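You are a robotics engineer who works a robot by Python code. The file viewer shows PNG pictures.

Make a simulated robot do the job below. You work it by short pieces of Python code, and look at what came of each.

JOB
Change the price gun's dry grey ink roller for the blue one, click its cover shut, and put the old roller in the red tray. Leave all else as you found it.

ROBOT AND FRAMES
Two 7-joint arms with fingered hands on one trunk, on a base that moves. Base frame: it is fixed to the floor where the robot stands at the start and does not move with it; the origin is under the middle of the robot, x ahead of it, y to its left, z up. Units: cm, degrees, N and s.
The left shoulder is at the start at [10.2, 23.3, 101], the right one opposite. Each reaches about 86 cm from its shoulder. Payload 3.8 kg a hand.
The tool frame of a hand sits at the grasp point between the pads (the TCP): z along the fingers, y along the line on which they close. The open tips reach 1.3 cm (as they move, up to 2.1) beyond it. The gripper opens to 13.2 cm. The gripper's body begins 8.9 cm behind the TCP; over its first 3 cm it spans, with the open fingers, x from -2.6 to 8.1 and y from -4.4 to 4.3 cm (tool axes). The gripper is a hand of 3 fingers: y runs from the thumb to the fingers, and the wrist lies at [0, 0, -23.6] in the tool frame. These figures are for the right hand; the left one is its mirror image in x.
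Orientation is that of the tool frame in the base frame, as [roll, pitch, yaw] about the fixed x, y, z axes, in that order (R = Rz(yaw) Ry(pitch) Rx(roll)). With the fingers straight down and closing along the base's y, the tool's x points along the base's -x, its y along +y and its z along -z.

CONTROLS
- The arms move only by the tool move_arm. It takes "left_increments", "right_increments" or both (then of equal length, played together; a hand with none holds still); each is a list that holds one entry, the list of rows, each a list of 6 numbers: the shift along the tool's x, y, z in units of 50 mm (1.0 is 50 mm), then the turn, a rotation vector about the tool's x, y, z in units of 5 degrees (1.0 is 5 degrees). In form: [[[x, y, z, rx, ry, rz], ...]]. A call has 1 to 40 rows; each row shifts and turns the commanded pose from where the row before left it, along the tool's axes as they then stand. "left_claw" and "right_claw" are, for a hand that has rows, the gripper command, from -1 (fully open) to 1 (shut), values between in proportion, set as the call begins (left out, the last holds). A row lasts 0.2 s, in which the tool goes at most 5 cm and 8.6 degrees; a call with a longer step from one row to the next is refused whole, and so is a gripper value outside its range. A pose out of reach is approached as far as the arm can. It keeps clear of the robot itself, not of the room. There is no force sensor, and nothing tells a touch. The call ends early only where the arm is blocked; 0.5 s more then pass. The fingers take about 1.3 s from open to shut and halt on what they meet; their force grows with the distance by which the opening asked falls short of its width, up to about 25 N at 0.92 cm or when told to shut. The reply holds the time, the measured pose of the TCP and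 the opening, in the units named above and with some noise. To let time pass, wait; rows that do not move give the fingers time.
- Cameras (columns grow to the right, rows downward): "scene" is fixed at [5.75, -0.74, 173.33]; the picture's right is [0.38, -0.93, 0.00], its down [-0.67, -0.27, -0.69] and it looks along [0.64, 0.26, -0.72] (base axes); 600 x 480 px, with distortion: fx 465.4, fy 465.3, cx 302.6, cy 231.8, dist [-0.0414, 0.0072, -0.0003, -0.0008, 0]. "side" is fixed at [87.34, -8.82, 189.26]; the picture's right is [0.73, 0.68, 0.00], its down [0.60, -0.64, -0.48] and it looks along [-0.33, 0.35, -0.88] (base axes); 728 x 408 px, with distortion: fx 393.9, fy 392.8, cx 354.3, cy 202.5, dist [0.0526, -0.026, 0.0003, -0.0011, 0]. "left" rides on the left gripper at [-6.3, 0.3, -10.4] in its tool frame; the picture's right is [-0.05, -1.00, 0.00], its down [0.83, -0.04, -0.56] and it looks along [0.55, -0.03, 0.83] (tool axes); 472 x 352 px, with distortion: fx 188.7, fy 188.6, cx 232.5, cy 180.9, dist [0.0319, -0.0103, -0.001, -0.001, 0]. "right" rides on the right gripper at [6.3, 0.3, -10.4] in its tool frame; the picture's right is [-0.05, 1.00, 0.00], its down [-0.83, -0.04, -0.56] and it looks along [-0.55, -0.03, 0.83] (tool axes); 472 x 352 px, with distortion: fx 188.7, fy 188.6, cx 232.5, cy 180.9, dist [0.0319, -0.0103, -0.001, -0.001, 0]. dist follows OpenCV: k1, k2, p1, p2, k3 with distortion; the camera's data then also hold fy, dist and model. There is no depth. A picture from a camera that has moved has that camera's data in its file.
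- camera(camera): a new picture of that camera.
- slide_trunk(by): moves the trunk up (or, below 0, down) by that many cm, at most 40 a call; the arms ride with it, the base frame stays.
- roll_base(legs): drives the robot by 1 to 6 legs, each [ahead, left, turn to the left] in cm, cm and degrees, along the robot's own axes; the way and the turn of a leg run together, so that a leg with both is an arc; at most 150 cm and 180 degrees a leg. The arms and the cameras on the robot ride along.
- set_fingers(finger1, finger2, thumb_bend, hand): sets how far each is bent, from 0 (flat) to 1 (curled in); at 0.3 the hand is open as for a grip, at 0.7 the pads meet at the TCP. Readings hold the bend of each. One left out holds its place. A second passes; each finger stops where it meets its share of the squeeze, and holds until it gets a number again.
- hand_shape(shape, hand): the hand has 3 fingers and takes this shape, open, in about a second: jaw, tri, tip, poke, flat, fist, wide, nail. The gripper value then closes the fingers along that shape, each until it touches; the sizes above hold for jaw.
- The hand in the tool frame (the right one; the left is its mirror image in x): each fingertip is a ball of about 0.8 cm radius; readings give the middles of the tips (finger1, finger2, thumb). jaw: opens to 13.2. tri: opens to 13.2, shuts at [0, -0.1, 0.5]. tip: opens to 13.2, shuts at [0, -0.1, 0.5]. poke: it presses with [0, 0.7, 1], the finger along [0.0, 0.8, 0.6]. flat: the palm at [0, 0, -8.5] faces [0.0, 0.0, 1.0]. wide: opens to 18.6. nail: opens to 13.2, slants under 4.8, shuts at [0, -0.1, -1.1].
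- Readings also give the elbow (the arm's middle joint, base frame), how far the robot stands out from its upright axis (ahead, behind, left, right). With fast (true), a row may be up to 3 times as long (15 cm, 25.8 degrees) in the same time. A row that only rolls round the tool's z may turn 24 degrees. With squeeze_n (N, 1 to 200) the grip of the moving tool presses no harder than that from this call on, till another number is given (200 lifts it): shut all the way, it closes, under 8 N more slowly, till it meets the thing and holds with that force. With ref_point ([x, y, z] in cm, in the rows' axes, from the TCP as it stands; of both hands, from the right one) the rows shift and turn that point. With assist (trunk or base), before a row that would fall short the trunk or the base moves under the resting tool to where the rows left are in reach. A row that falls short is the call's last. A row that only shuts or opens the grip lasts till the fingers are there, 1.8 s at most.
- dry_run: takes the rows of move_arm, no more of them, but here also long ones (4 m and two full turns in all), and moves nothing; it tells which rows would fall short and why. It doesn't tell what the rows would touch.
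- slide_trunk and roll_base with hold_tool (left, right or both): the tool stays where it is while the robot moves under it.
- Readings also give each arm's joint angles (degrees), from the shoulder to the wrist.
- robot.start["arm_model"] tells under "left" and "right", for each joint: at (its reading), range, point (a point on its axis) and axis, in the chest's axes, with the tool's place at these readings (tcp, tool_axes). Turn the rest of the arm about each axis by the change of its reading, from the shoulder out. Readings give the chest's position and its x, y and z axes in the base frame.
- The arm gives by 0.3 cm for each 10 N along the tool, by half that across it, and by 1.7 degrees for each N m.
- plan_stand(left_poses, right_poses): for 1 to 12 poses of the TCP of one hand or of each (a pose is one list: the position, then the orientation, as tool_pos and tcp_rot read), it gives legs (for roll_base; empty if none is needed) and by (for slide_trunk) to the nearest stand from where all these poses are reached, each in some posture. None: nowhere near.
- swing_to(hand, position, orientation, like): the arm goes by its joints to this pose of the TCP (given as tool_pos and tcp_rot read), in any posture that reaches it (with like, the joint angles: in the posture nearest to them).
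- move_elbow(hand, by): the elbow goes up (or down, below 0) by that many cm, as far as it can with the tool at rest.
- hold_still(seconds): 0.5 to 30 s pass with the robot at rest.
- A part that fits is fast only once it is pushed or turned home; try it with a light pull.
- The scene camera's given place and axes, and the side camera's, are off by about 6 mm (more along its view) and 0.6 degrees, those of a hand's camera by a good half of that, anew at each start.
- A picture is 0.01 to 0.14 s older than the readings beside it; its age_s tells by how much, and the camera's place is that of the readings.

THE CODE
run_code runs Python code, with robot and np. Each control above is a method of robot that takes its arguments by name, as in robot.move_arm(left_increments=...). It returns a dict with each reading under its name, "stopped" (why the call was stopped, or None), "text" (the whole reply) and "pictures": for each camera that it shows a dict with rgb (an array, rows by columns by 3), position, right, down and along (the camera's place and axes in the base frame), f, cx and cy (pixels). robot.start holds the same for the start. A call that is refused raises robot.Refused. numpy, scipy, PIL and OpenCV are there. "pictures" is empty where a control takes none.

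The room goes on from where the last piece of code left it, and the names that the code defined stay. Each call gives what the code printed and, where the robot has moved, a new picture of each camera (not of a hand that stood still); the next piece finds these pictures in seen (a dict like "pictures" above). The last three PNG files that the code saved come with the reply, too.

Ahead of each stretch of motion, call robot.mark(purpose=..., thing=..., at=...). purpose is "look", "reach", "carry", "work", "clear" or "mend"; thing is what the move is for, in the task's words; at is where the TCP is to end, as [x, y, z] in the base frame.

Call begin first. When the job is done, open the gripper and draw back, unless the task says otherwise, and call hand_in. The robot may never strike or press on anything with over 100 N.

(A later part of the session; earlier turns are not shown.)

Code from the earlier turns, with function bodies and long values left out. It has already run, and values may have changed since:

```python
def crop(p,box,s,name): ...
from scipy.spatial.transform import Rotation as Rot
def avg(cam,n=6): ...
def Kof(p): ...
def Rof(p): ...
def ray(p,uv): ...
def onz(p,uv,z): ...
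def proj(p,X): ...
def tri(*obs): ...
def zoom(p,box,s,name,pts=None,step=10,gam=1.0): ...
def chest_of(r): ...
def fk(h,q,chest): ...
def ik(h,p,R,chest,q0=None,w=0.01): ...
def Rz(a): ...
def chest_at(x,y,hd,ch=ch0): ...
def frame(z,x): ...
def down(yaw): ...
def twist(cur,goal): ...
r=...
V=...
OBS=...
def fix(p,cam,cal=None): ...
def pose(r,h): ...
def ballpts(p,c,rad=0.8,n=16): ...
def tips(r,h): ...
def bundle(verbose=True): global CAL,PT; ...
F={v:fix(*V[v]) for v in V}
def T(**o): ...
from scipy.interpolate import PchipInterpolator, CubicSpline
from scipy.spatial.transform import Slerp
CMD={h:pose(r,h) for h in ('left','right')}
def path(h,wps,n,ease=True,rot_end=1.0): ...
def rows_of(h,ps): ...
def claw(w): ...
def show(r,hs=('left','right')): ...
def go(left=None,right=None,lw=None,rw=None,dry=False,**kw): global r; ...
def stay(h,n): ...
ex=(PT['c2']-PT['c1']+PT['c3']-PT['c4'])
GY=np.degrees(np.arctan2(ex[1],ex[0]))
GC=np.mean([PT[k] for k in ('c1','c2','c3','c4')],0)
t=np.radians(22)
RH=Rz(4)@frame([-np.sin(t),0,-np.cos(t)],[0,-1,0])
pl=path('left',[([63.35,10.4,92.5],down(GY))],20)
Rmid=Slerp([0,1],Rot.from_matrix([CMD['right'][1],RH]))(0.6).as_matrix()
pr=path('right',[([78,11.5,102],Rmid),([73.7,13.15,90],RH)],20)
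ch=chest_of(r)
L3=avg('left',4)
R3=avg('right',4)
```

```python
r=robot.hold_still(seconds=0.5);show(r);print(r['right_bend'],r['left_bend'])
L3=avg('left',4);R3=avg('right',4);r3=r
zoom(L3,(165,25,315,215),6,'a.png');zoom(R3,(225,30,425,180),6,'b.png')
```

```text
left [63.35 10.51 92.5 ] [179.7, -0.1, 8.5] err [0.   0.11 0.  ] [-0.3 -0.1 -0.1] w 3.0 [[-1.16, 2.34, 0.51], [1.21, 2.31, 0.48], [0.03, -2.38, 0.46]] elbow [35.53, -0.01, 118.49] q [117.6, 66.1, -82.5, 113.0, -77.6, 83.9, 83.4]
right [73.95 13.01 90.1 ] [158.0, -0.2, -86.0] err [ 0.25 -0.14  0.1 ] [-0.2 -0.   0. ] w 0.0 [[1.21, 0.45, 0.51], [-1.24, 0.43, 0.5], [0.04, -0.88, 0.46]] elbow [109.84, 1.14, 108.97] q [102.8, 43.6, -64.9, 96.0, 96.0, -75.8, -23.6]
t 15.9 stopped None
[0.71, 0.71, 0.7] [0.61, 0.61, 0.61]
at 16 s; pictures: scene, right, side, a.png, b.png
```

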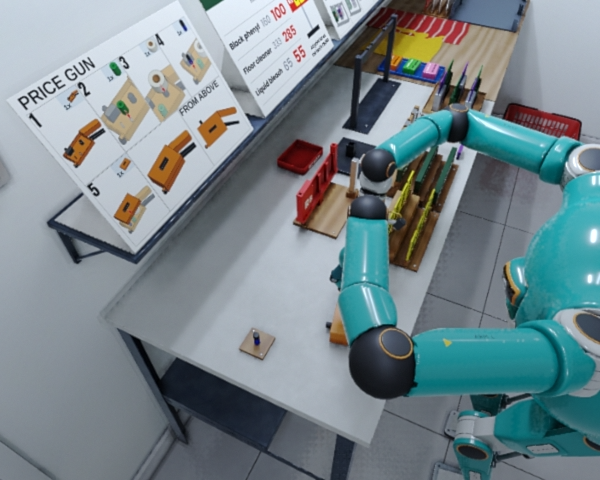

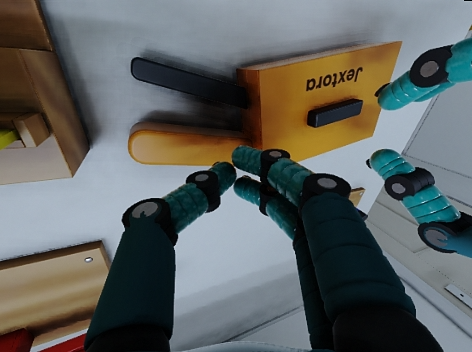

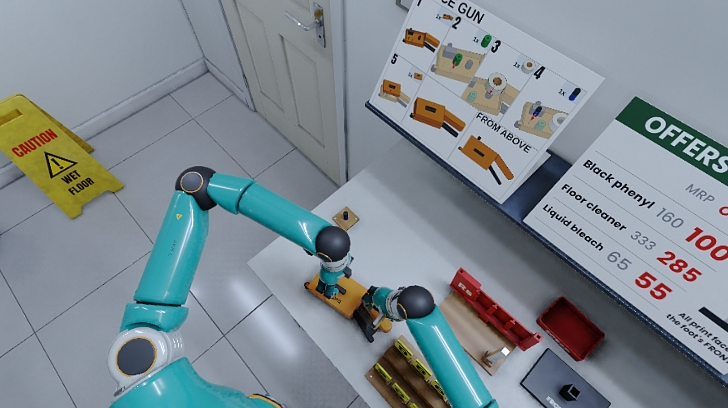

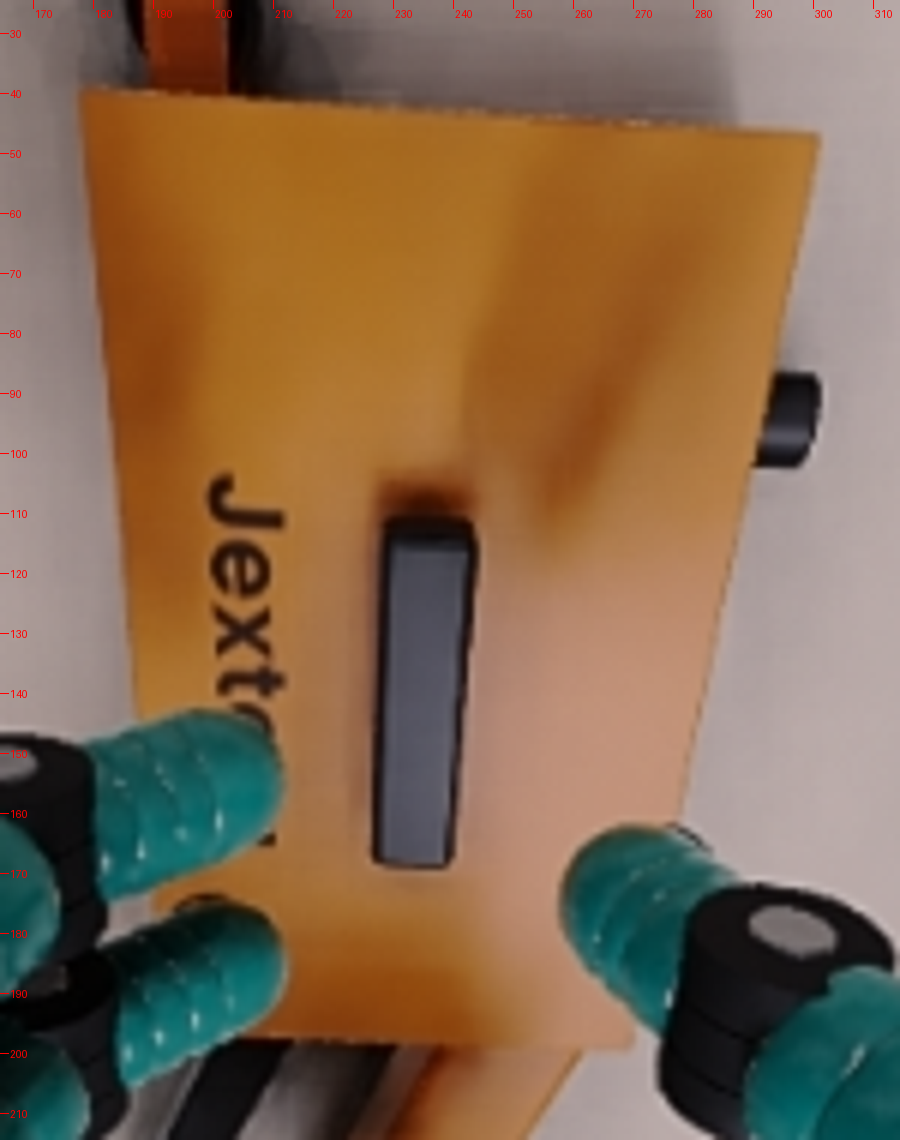

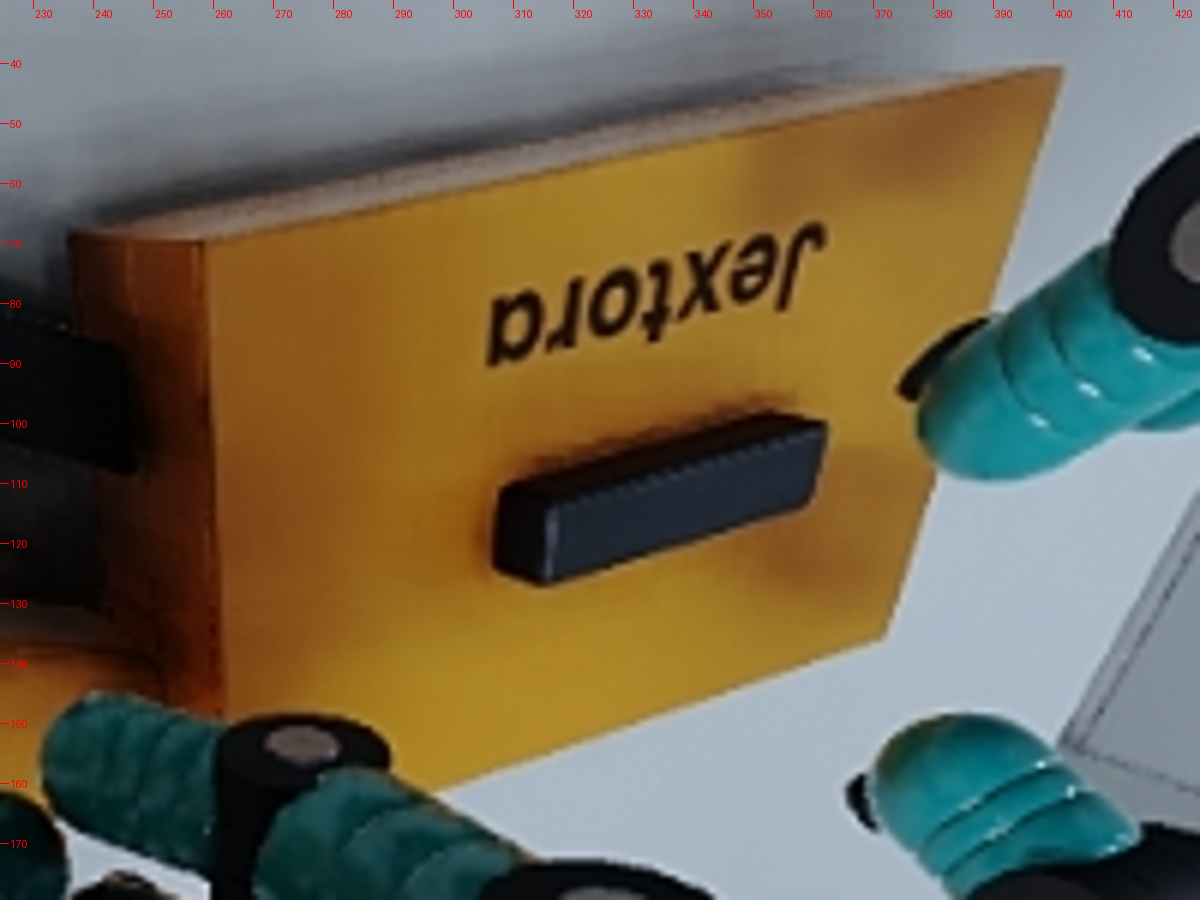

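```python
V['L3']=(L3,'left');V['R3']=(R3,'right')
OBS['c4'].update(L3=(177.8,38.8),R3=(401.8,40.3));OBS['c1'].update(L3=(301.3,46.5),R3=(372,135.5));OBS['c2'].update(L3=(269.4,199.5));OBS['c3'].update(R3=(258.7,69.7))
OBS['ribnear'].update(L3=(236,114.7),R3=(361,106.7));OBS['ribfar'].update(L3=(233.2,168.7),R3=(316,119.5))
bundle()
F={v:fix(*V[v]) for v in V}
zoom(R3,(190,60,440,200),5,'a.png',pts=np.vstack([ballpts(F['R3'],c,.8) for c in tips(r,'left')+tips(r,'right')]))
zoom(L3,(170,120,320,270),6,'b.png',pts=np.vstack([ballpts(F['L3'],c,.8) for c in tips(r,'left')+tips(r,'right')]))
ex=(PT['c2']-PT['c1']+PT['c3']-PT['c4']);GY=np.degrees(np.arctan2(ex[1],ex[0]));GC=np.mean([PT[k] for k in ('c1','c2','c3','c4')],0);print(GY,GC,(PT['ribfar']+PT['ribnear'])/2)
for z in (85.1,85.4,85.7): print(z,[onz(F['R3'],uv,z)[:2].round(2) for uv in [(200,165),(150,163.3),(200,135),(150,131)]])
print([onz(F['L3'],uv,87.75)[:2].round(2) for uv in [(227.3,140),(241.7,140)]])
```

```text
S0 0.5; D0 0.9; L0 0.3; L1 0.5; Lm 0.6; L2 0.5; R0 0.2; R1 0.8; Rm 0.6; R2 0.5; L3 0.3; R3 0.3; tip [ 0.1 -0.2]; tip [0.2 0.3]; tip [3.7 0.4]; tip [-1.1  0.6]; tip [-1.5  0.5]; tip [-0.8  0.1]; 
c1 [55.89 13.62 86.39] [0.03 0.03 0.09]
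c2 [69.41 15.66 86.4 ] [0.09 0.06 0.16]
c3 [70.81  7.28 86.36] [0.05 0.05 0.09]
c4 [57.17  5.22 86.36] [0.04 0.04 0.09]
ribfar [65.71 10.81 87.5 ] [0.04 0.04 0.08]
ribnear [60.94 10.1  87.55] [0.04 0.04 0.08]
blue [49.26 28.14 86.36] [0.05 0.05 0.12]
s1 [51.61 30.23 83.06] [0.05 0.06 0.15]
s2 [46.97 26.1  83.02] [0.05 0.05 0.13]
pNR [46.15 25.38 82.82] [0.05 0.05 0.13]
pFR [52.07 25.06 82.85] [0.04 0.05 0.14]
tab [38.22 -1.18 82.13] [0.06 0.07 0.12]
scene [-0.06  0.23 -1.27  0.47  0.19  0.05]
side [ 0.08 -0.22 -0.08  0.24 -0.07  0.02]
left [-0.07 -0.21  0.28  0.08  0.15  0.18]
right [-0.2   0.05 -0.14 -0.19  0.08  0.01]
8.610926974827146 [63.32077454 10.44439135 86.37732551] [63.32309697 10.4535435  87.52497624]
85.1 [array([75.25, 14.46]), array([79.13, 13.63]), array([75.04, 11.81]), array([78.62, 11.14])]
85.4 [array([75.31, 14.31]), array([79.12, 13.49]), array([75.1 , 11.71]), array([78.61, 11.05])]
85.7 [array([75.37, 14.15]), array([79.1 , 13.35]), array([75.17, 11.61]), array([78.6 , 10.97])]
[array([63.  ,  9.82]), array([62.76, 10.99])]
at 16 s; pictures: a.png, b.png
```

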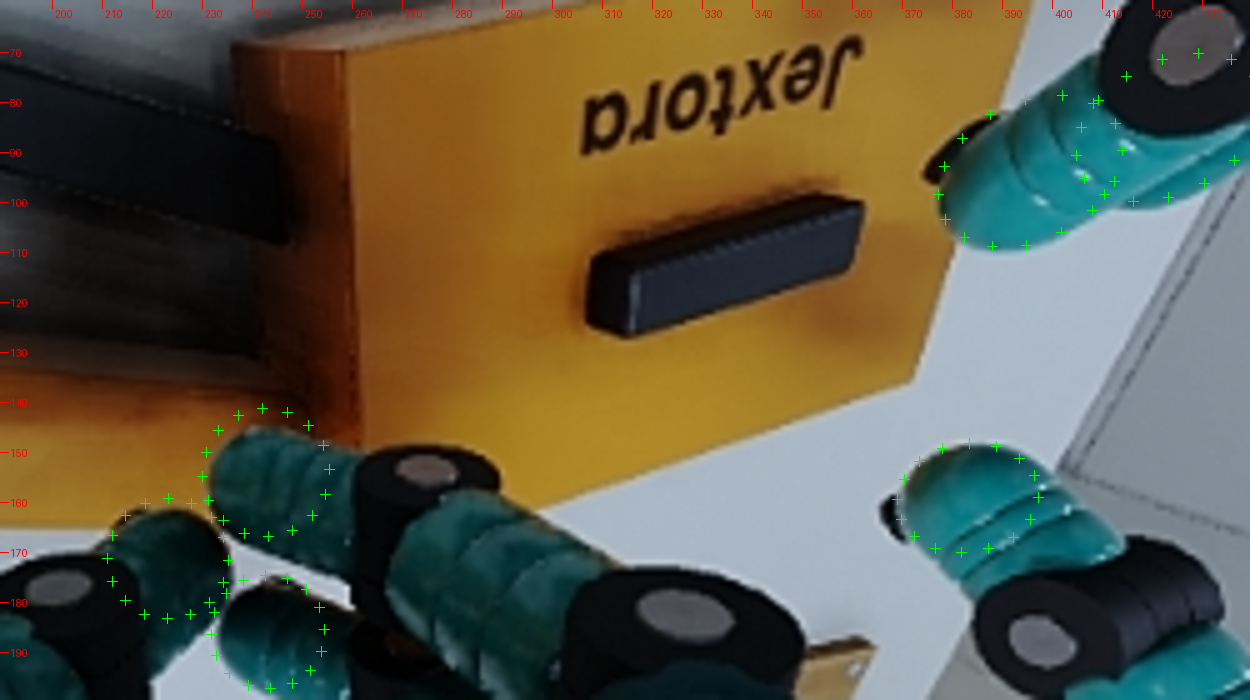

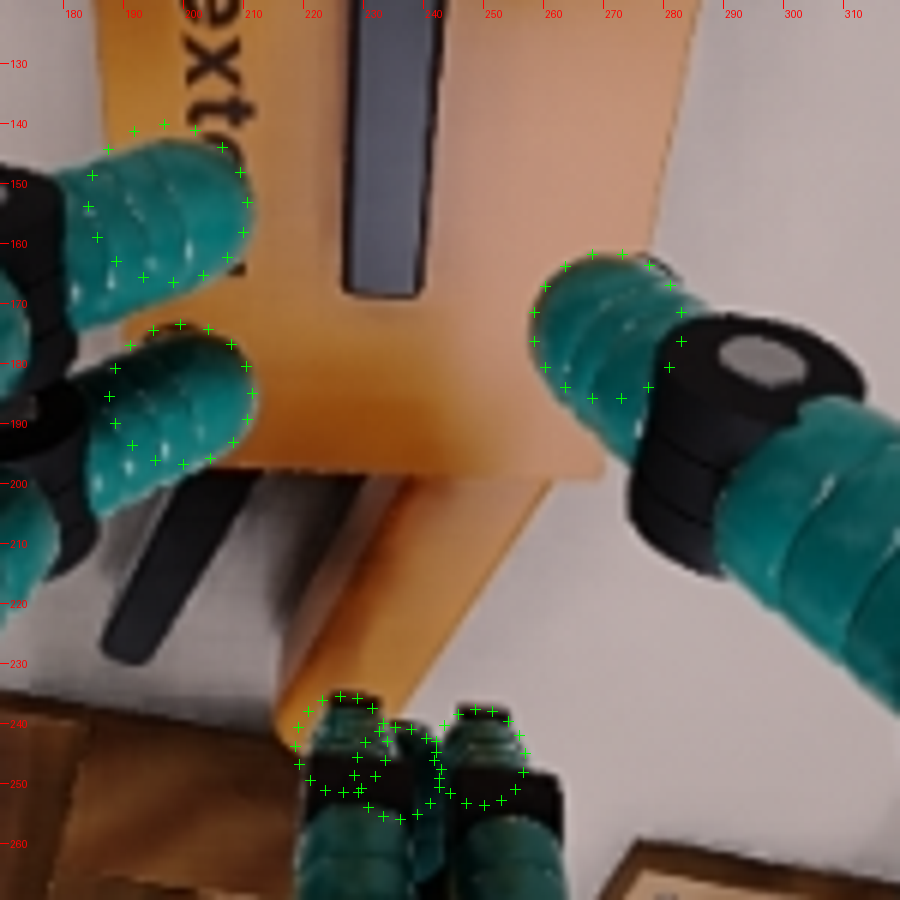

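```python
def rebase(h): CMD[h]=pose(r,h)
rebase('left');rebase('right')
robot.mark(purpose='reach',thing="price gun's cover and handle",at=[63.32,10.45,87.78])
go(path('left',[([63.32,10.45,87.78],down(GY))],7),path('right',[([73.65,13.28,86.4],RH)],7))
L4=avg('left',3);R4=avg('right',3)
zoom(L4,(120,20,360,280),4,'a.png');zoom(R4,(130,20,472,250),4,'b.png')
```

```text
left [63.45 10.51 87.69] [-179.7, 0.1, 8.6] err [ 0.13  0.06 -0.09] [ 0.3  0.1 -0. ] w 3.0 [[-1.16, 2.34, 0.51], [1.21, 2.31, 0.48], [0.03, -2.38, 0.46]] elbow [35.44, 0.68, 116.14] q [113.2, 64.9, -84.6, 114.4, -83.4, 79.9, 85.2]
right [73.52 13.23 86.39] [158.0, -0.1, -86.0] err [-0.13 -0.05 -0.01] [-0.1 -0.   0. ] w 0.0 [[1.22, 0.07, 0.3], [-1.18, 0.08, 0.35], [0.01, -0.2, 0.14]] elbow [109.31, 1.26, 107.33] q [100.9, 42.5, -67.9, 95.1, 93.7, -72.3, -24.6]
t 17.7 stopped None
at 18 s; pictures: scene, right, left, side, a.png, b.png
```

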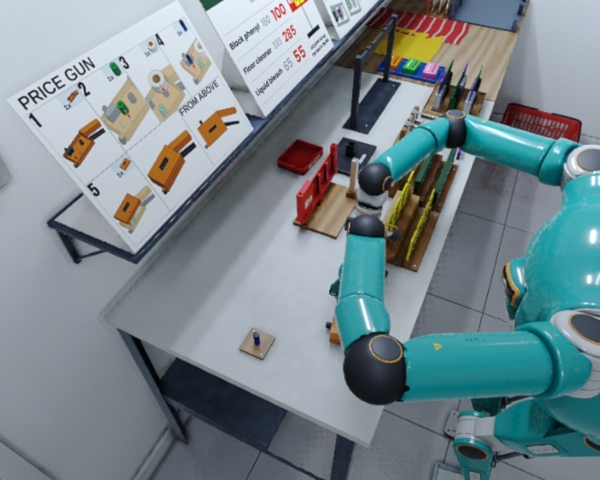

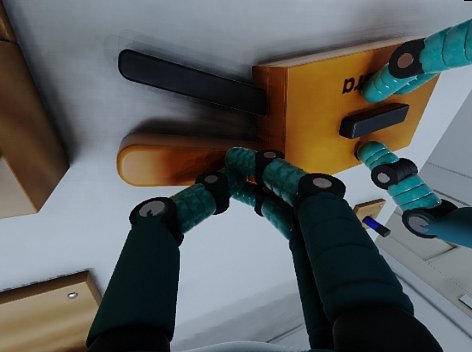

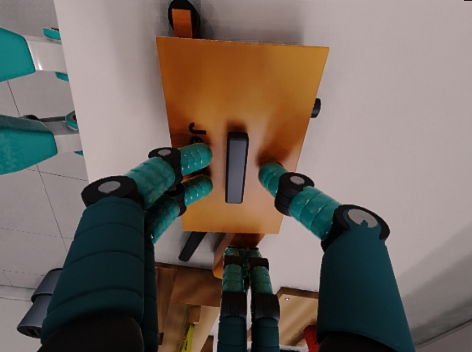

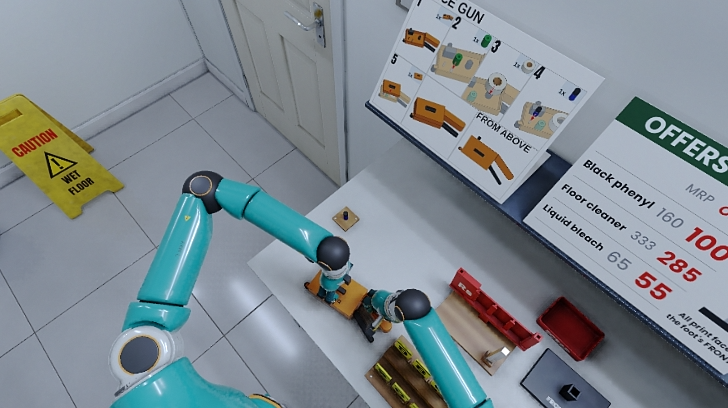

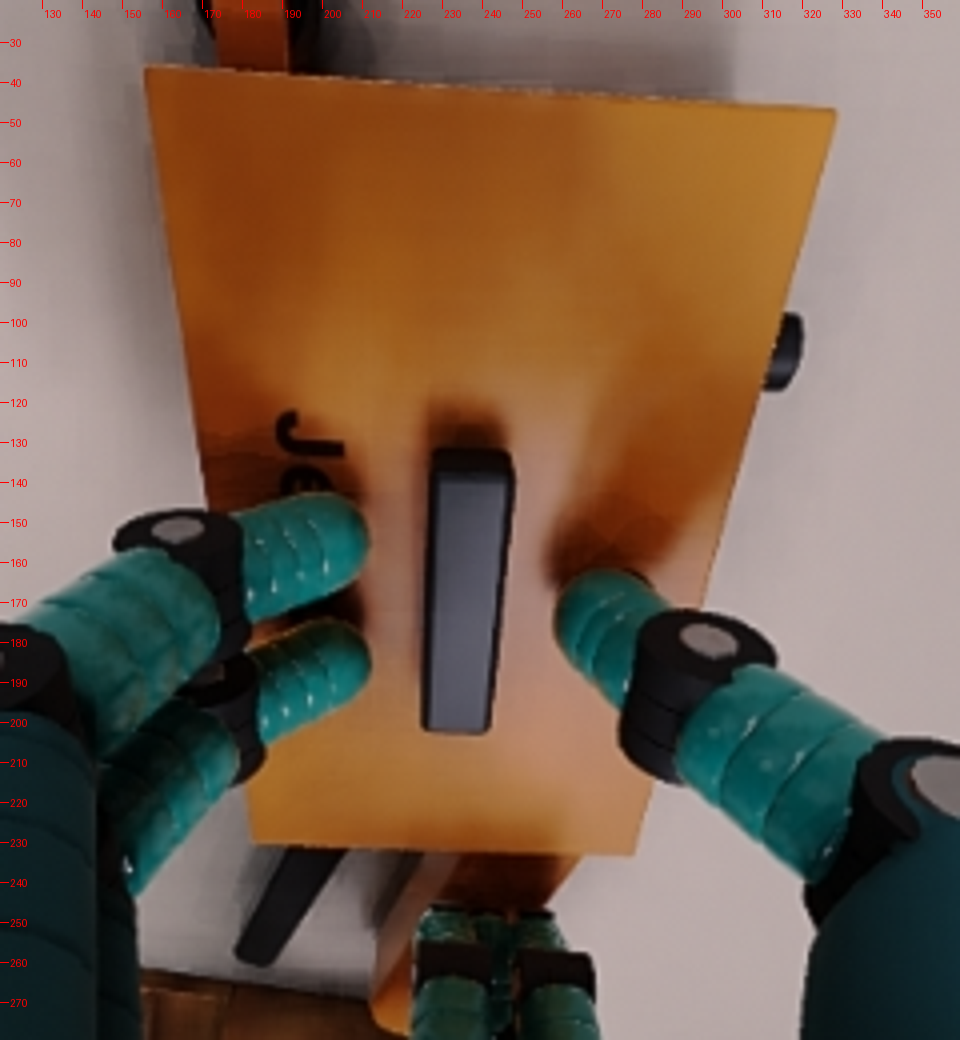

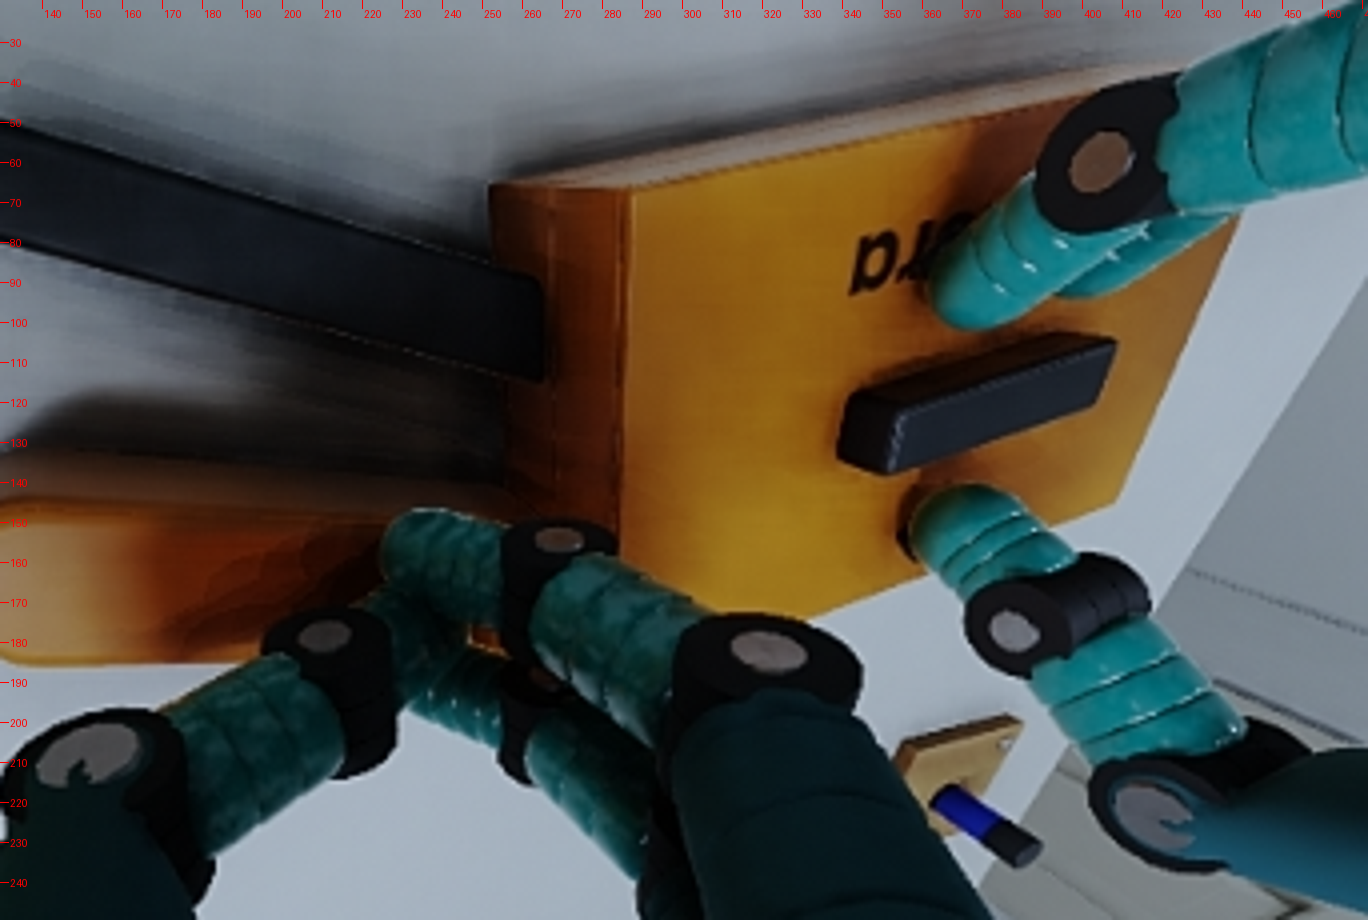

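```python
robot.mark(purpose='work',thing="price gun's cover",at=[63.32,10.45,87.78])
go(stay('left',4),path('right',[(CMD['right'][0]+[0.05,0.12,-0.65],RH)],4),lw=0)
L5=avg('left',3);R5=avg('right',3)
zoom(L5,(120,20,360,280),4,'a.png');zoom(R5,(130,20,472,250),4,'b.png')
```

```text
left [63.46 10.47 87.71] [-179.7, 0.1, 8.6] err [ 0.14  0.02 -0.07] [ 0.3  0.1 -0. ] w 0.84 [[-1.2, 1.15, 0.52], [1.19, 1.23, 0.47], [0.01, -1.4, 0.4]] elbow [35.44, 0.68, 116.14] q [113.2, 64.9, -84.6, 114.4, -83.3, 79.9, 85.1]
right [73.64 13.36 86.36] [157.7, 0.0, -86.1] err [-0.06 -0.04  0.61] [-0.   0.3 -0.1] w 0.0 [[1.22, 0.07, 0.3], [-1.18, 0.08, 0.35], [0.01, -0.2, 0.14]] elbow [109.33, 1.34, 106.87] q [100.5, 42.5, -67.8, 94.8, 93.5, -71.9, -24.9]
t 19.0 stopped None
at 19 s; pictures: scene, left, side, a.png, b.png
```

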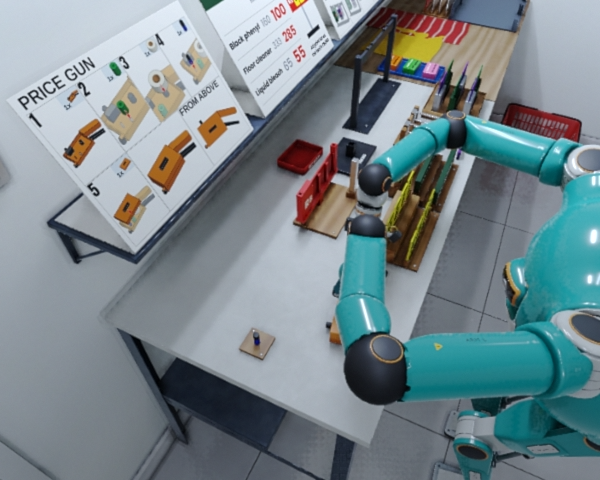

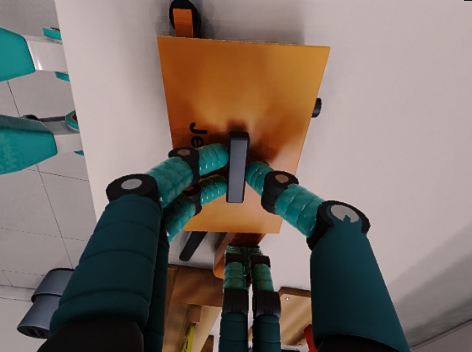

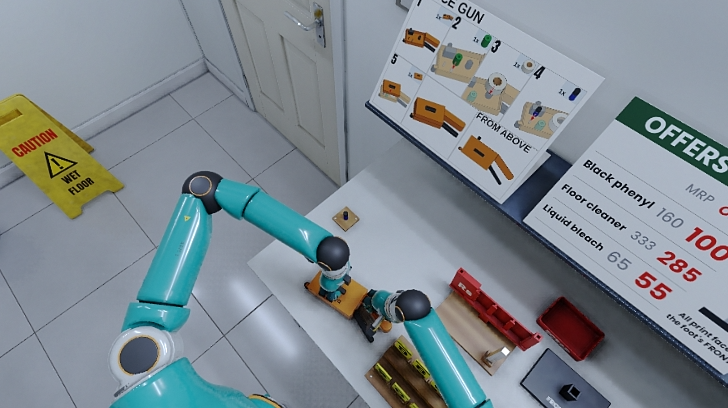

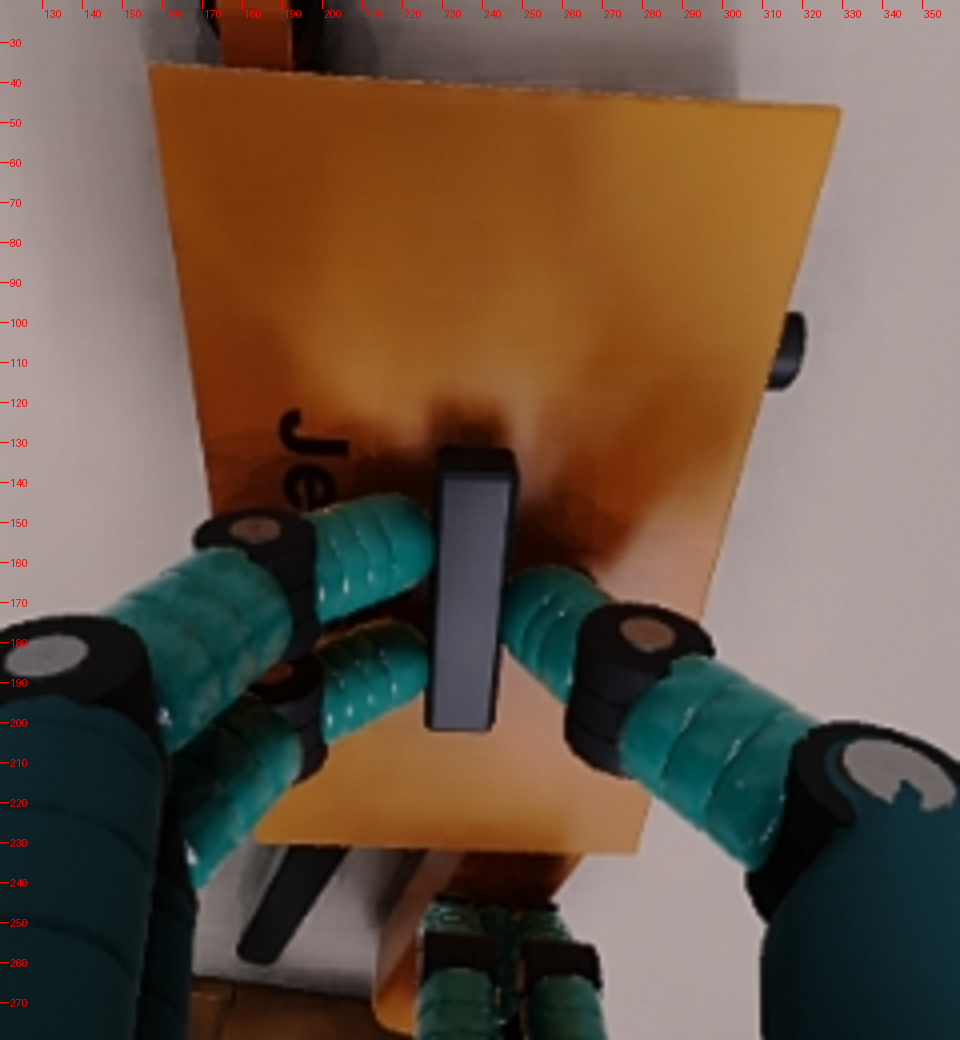

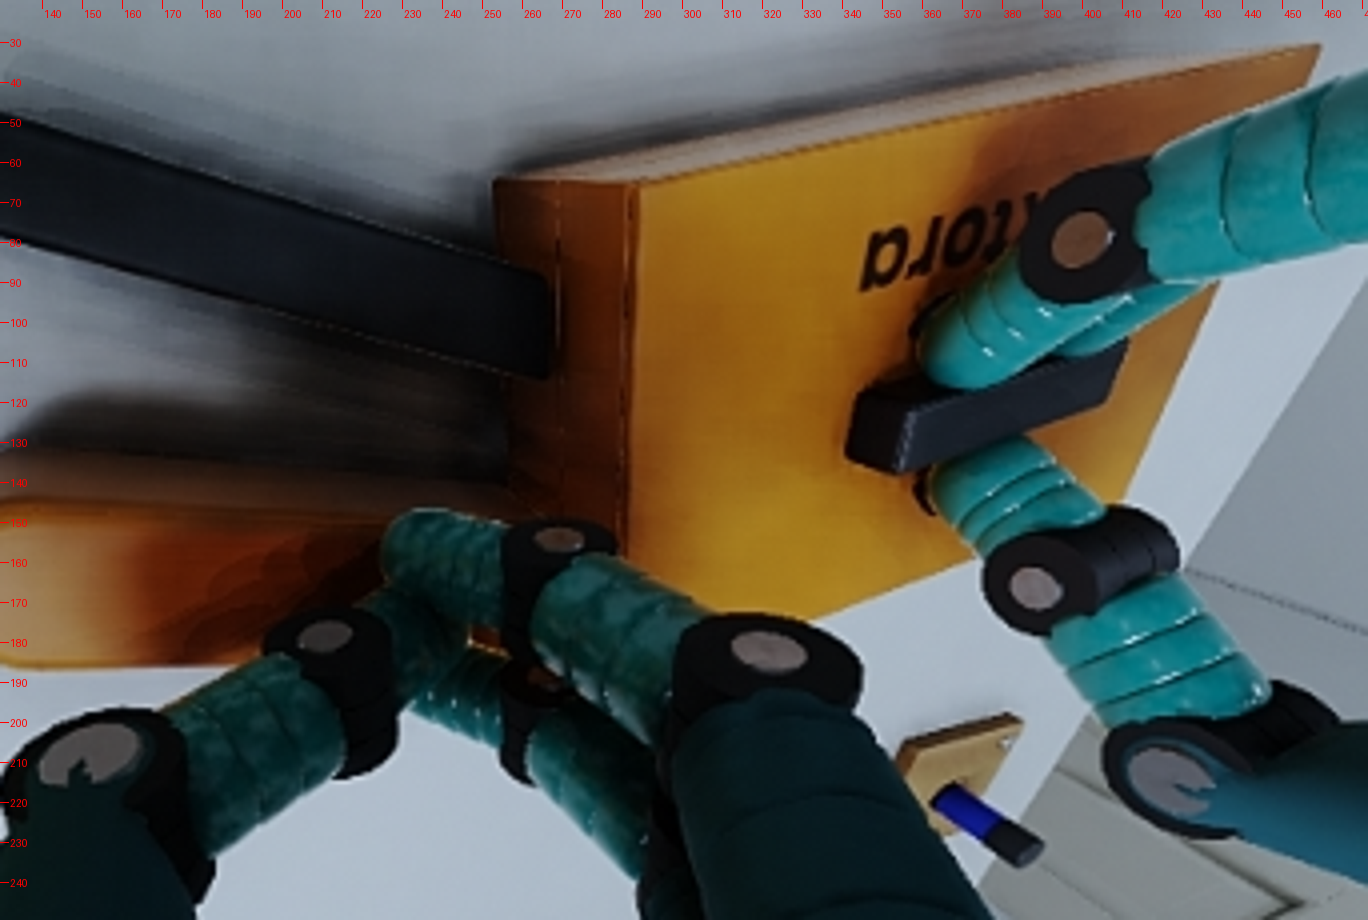

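```python
G0=pose(r,'left');G0c=CMD['left'];r5=r
robot.mark(purpose='work',thing="price gun's cover",at=(G0[0]+[0,0,0.9]).tolist())
go(path('left',[(CMD['left'][0]+[0,0,0.9],None)],5));show(r,['right'])
L6=avg('left',3);R6=avg('right',3)
zoom(L6,(120,20,360,280),4,'a.png');zoom(R6,(130,20,472,250),4,'b.png',gam=.7)
```

```text
left [63.38 10.37 88.67] [-179.6, 0.1, 8.6] err [ 0.06 -0.08 -0.01] [ 0.4  0.2 -0. ] w 0.93 [[-1.21, 1.1, 0.48], [1.22, 1.16, 0.46], [0.01, -1.34, 0.26]] elbow [35.44, 0.74, 116.45] q [113.9, 65.2, -84.0, 114.4, -82.4, 80.7, 84.9]
t 20.2 stopped None
right [73.61 13.41 86.35] [157.7, 0.0, -86.1] err [-0.09  0.01  0.6 ] [-0.   0.3 -0.1] w 0.0 [[1.16, 0.0, 0.28], [-1.22, -0.03, 0.35], [0.01, -0.2, 0.14]] elbow [109.33, 1.34, 106.87] q [100.5, 42.4, -67.8, 94.7, 93.4, -71.9, -24.9]
t 20.2 stopped None
at 20 s; pictures: scene, left, side, a.png, b.png
```

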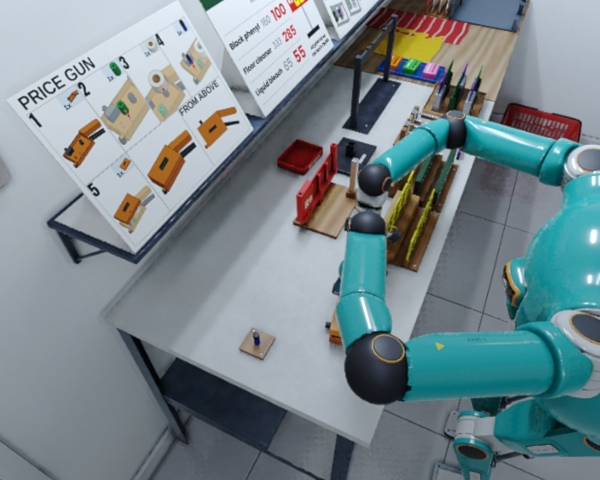

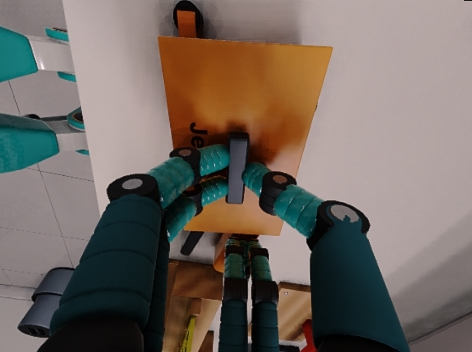

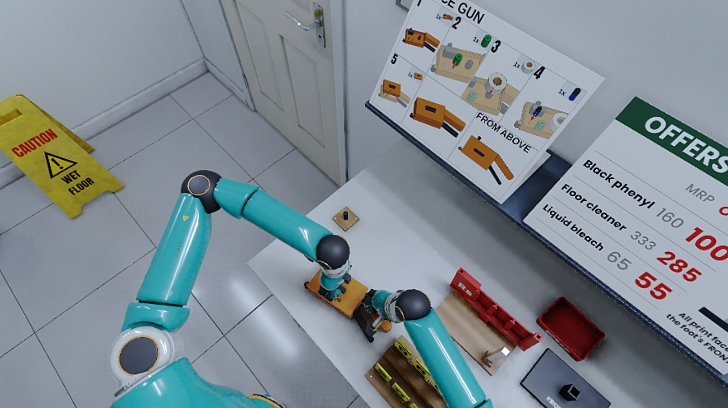

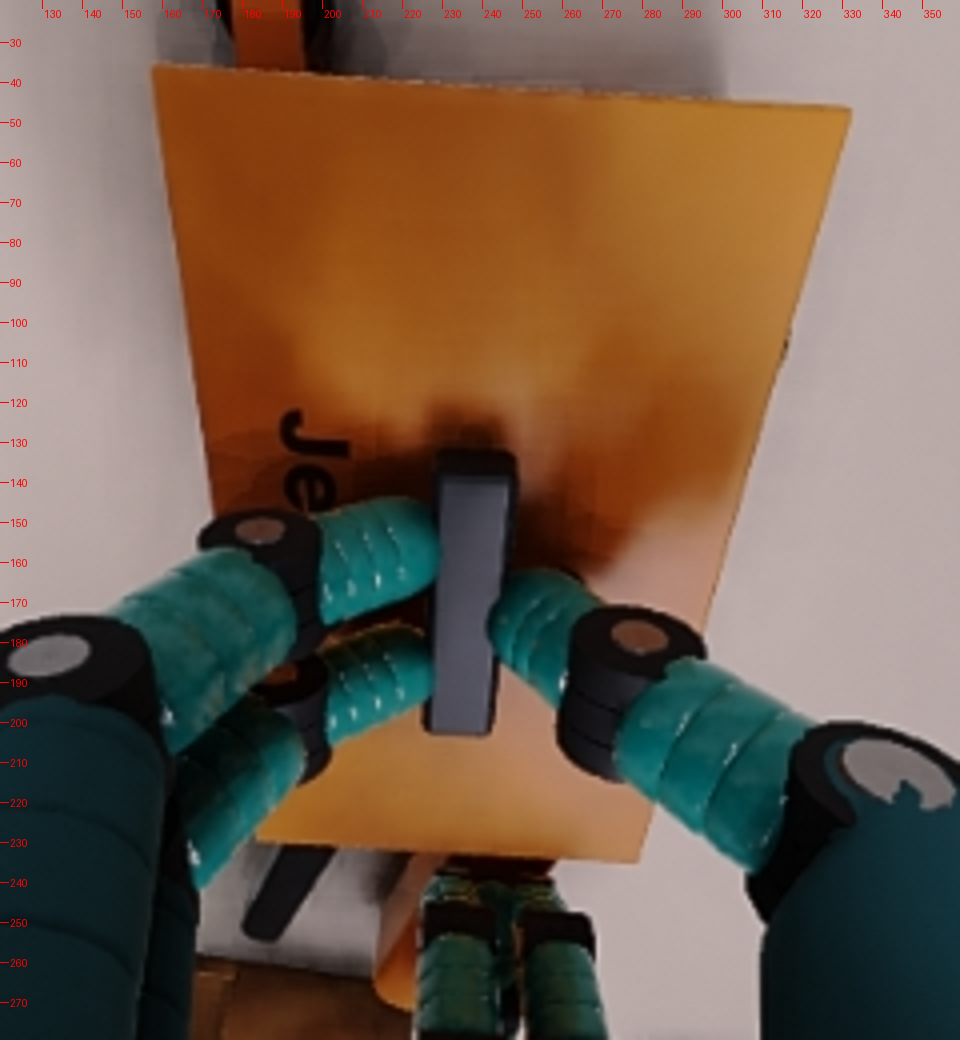

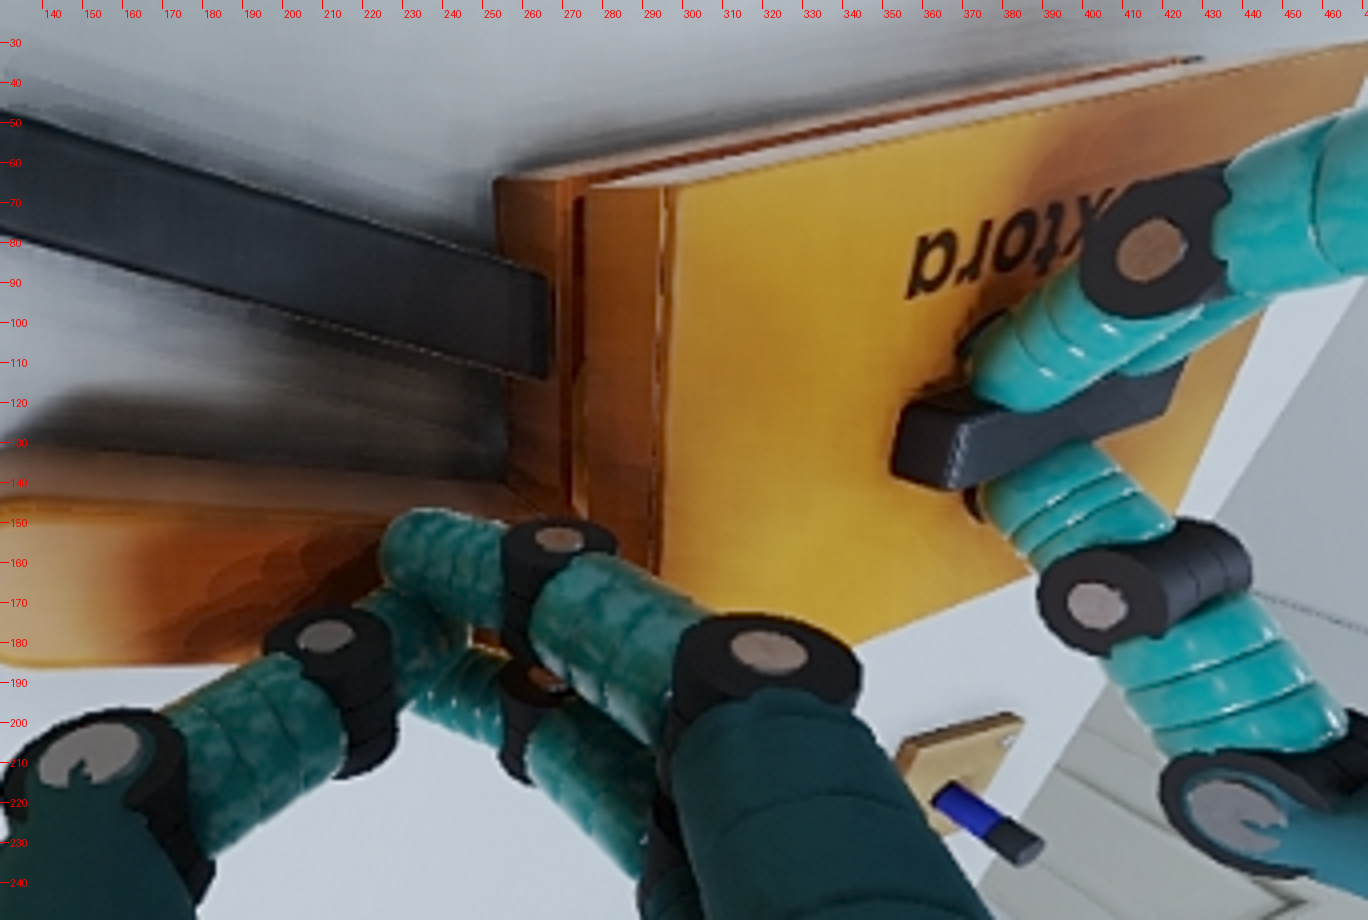

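```python
def onvert(p,uv,xy):
    o,d=ray(p,uv);t=((np.array(xy)-o[:2])@d[:2])/(d[:2]@d[:2]);return o+t*d
r5f=fix(R5,'right')
for uv in [(253,64.5),(268,65),(289,65.5)]: print(onvert(r5f,uv,PT['c3'][:2]))
c=CMD['left'][0]
robot.mark(purpose='carry',thing="price gun's cover",at=[63,25,87])
go(path('left',[(c+[-0.03,0,1.6],None),(c+[-0.5,1.5,2.7],None),([62.6,20,c[2]+2.5],None),([63,25,87.0],None)],16))
L7=avg('left',3);R7=avg('right',5);D7=avg('side',5);r7=r
zoom(R7,(230,20,472,300),4,'a.png',gam=.7);zoom(D7,(290,230,410,350),8,'b.png');zoom(L7,(0,0,360,300),3,'c.png')
```

```text
[70.80786621  7.4103777  82.31561316]
[70.80784382  7.4097859  84.2628224 ]
[70.80759444  7.40300355 86.32284094]
left [62.92 24.89 87.13] [-179.7, 0.1, 8.6] err [-0.08 -0.11  0.13] [ 0.3  0.1 -0. ] w 0.93 [[-1.21, 1.1, 0.48], [1.22, 1.16, 0.46], [0.01, -1.34, 0.26]] elbow [41.9, 3.96, 113.64] q [112.3, 51.7, -84.3, 75.7, -81.6, 83.0, 59.5]
t 23.8 stopped None
at 24 s; pictures: scene, left, side, a.png, b.png, c.png
```

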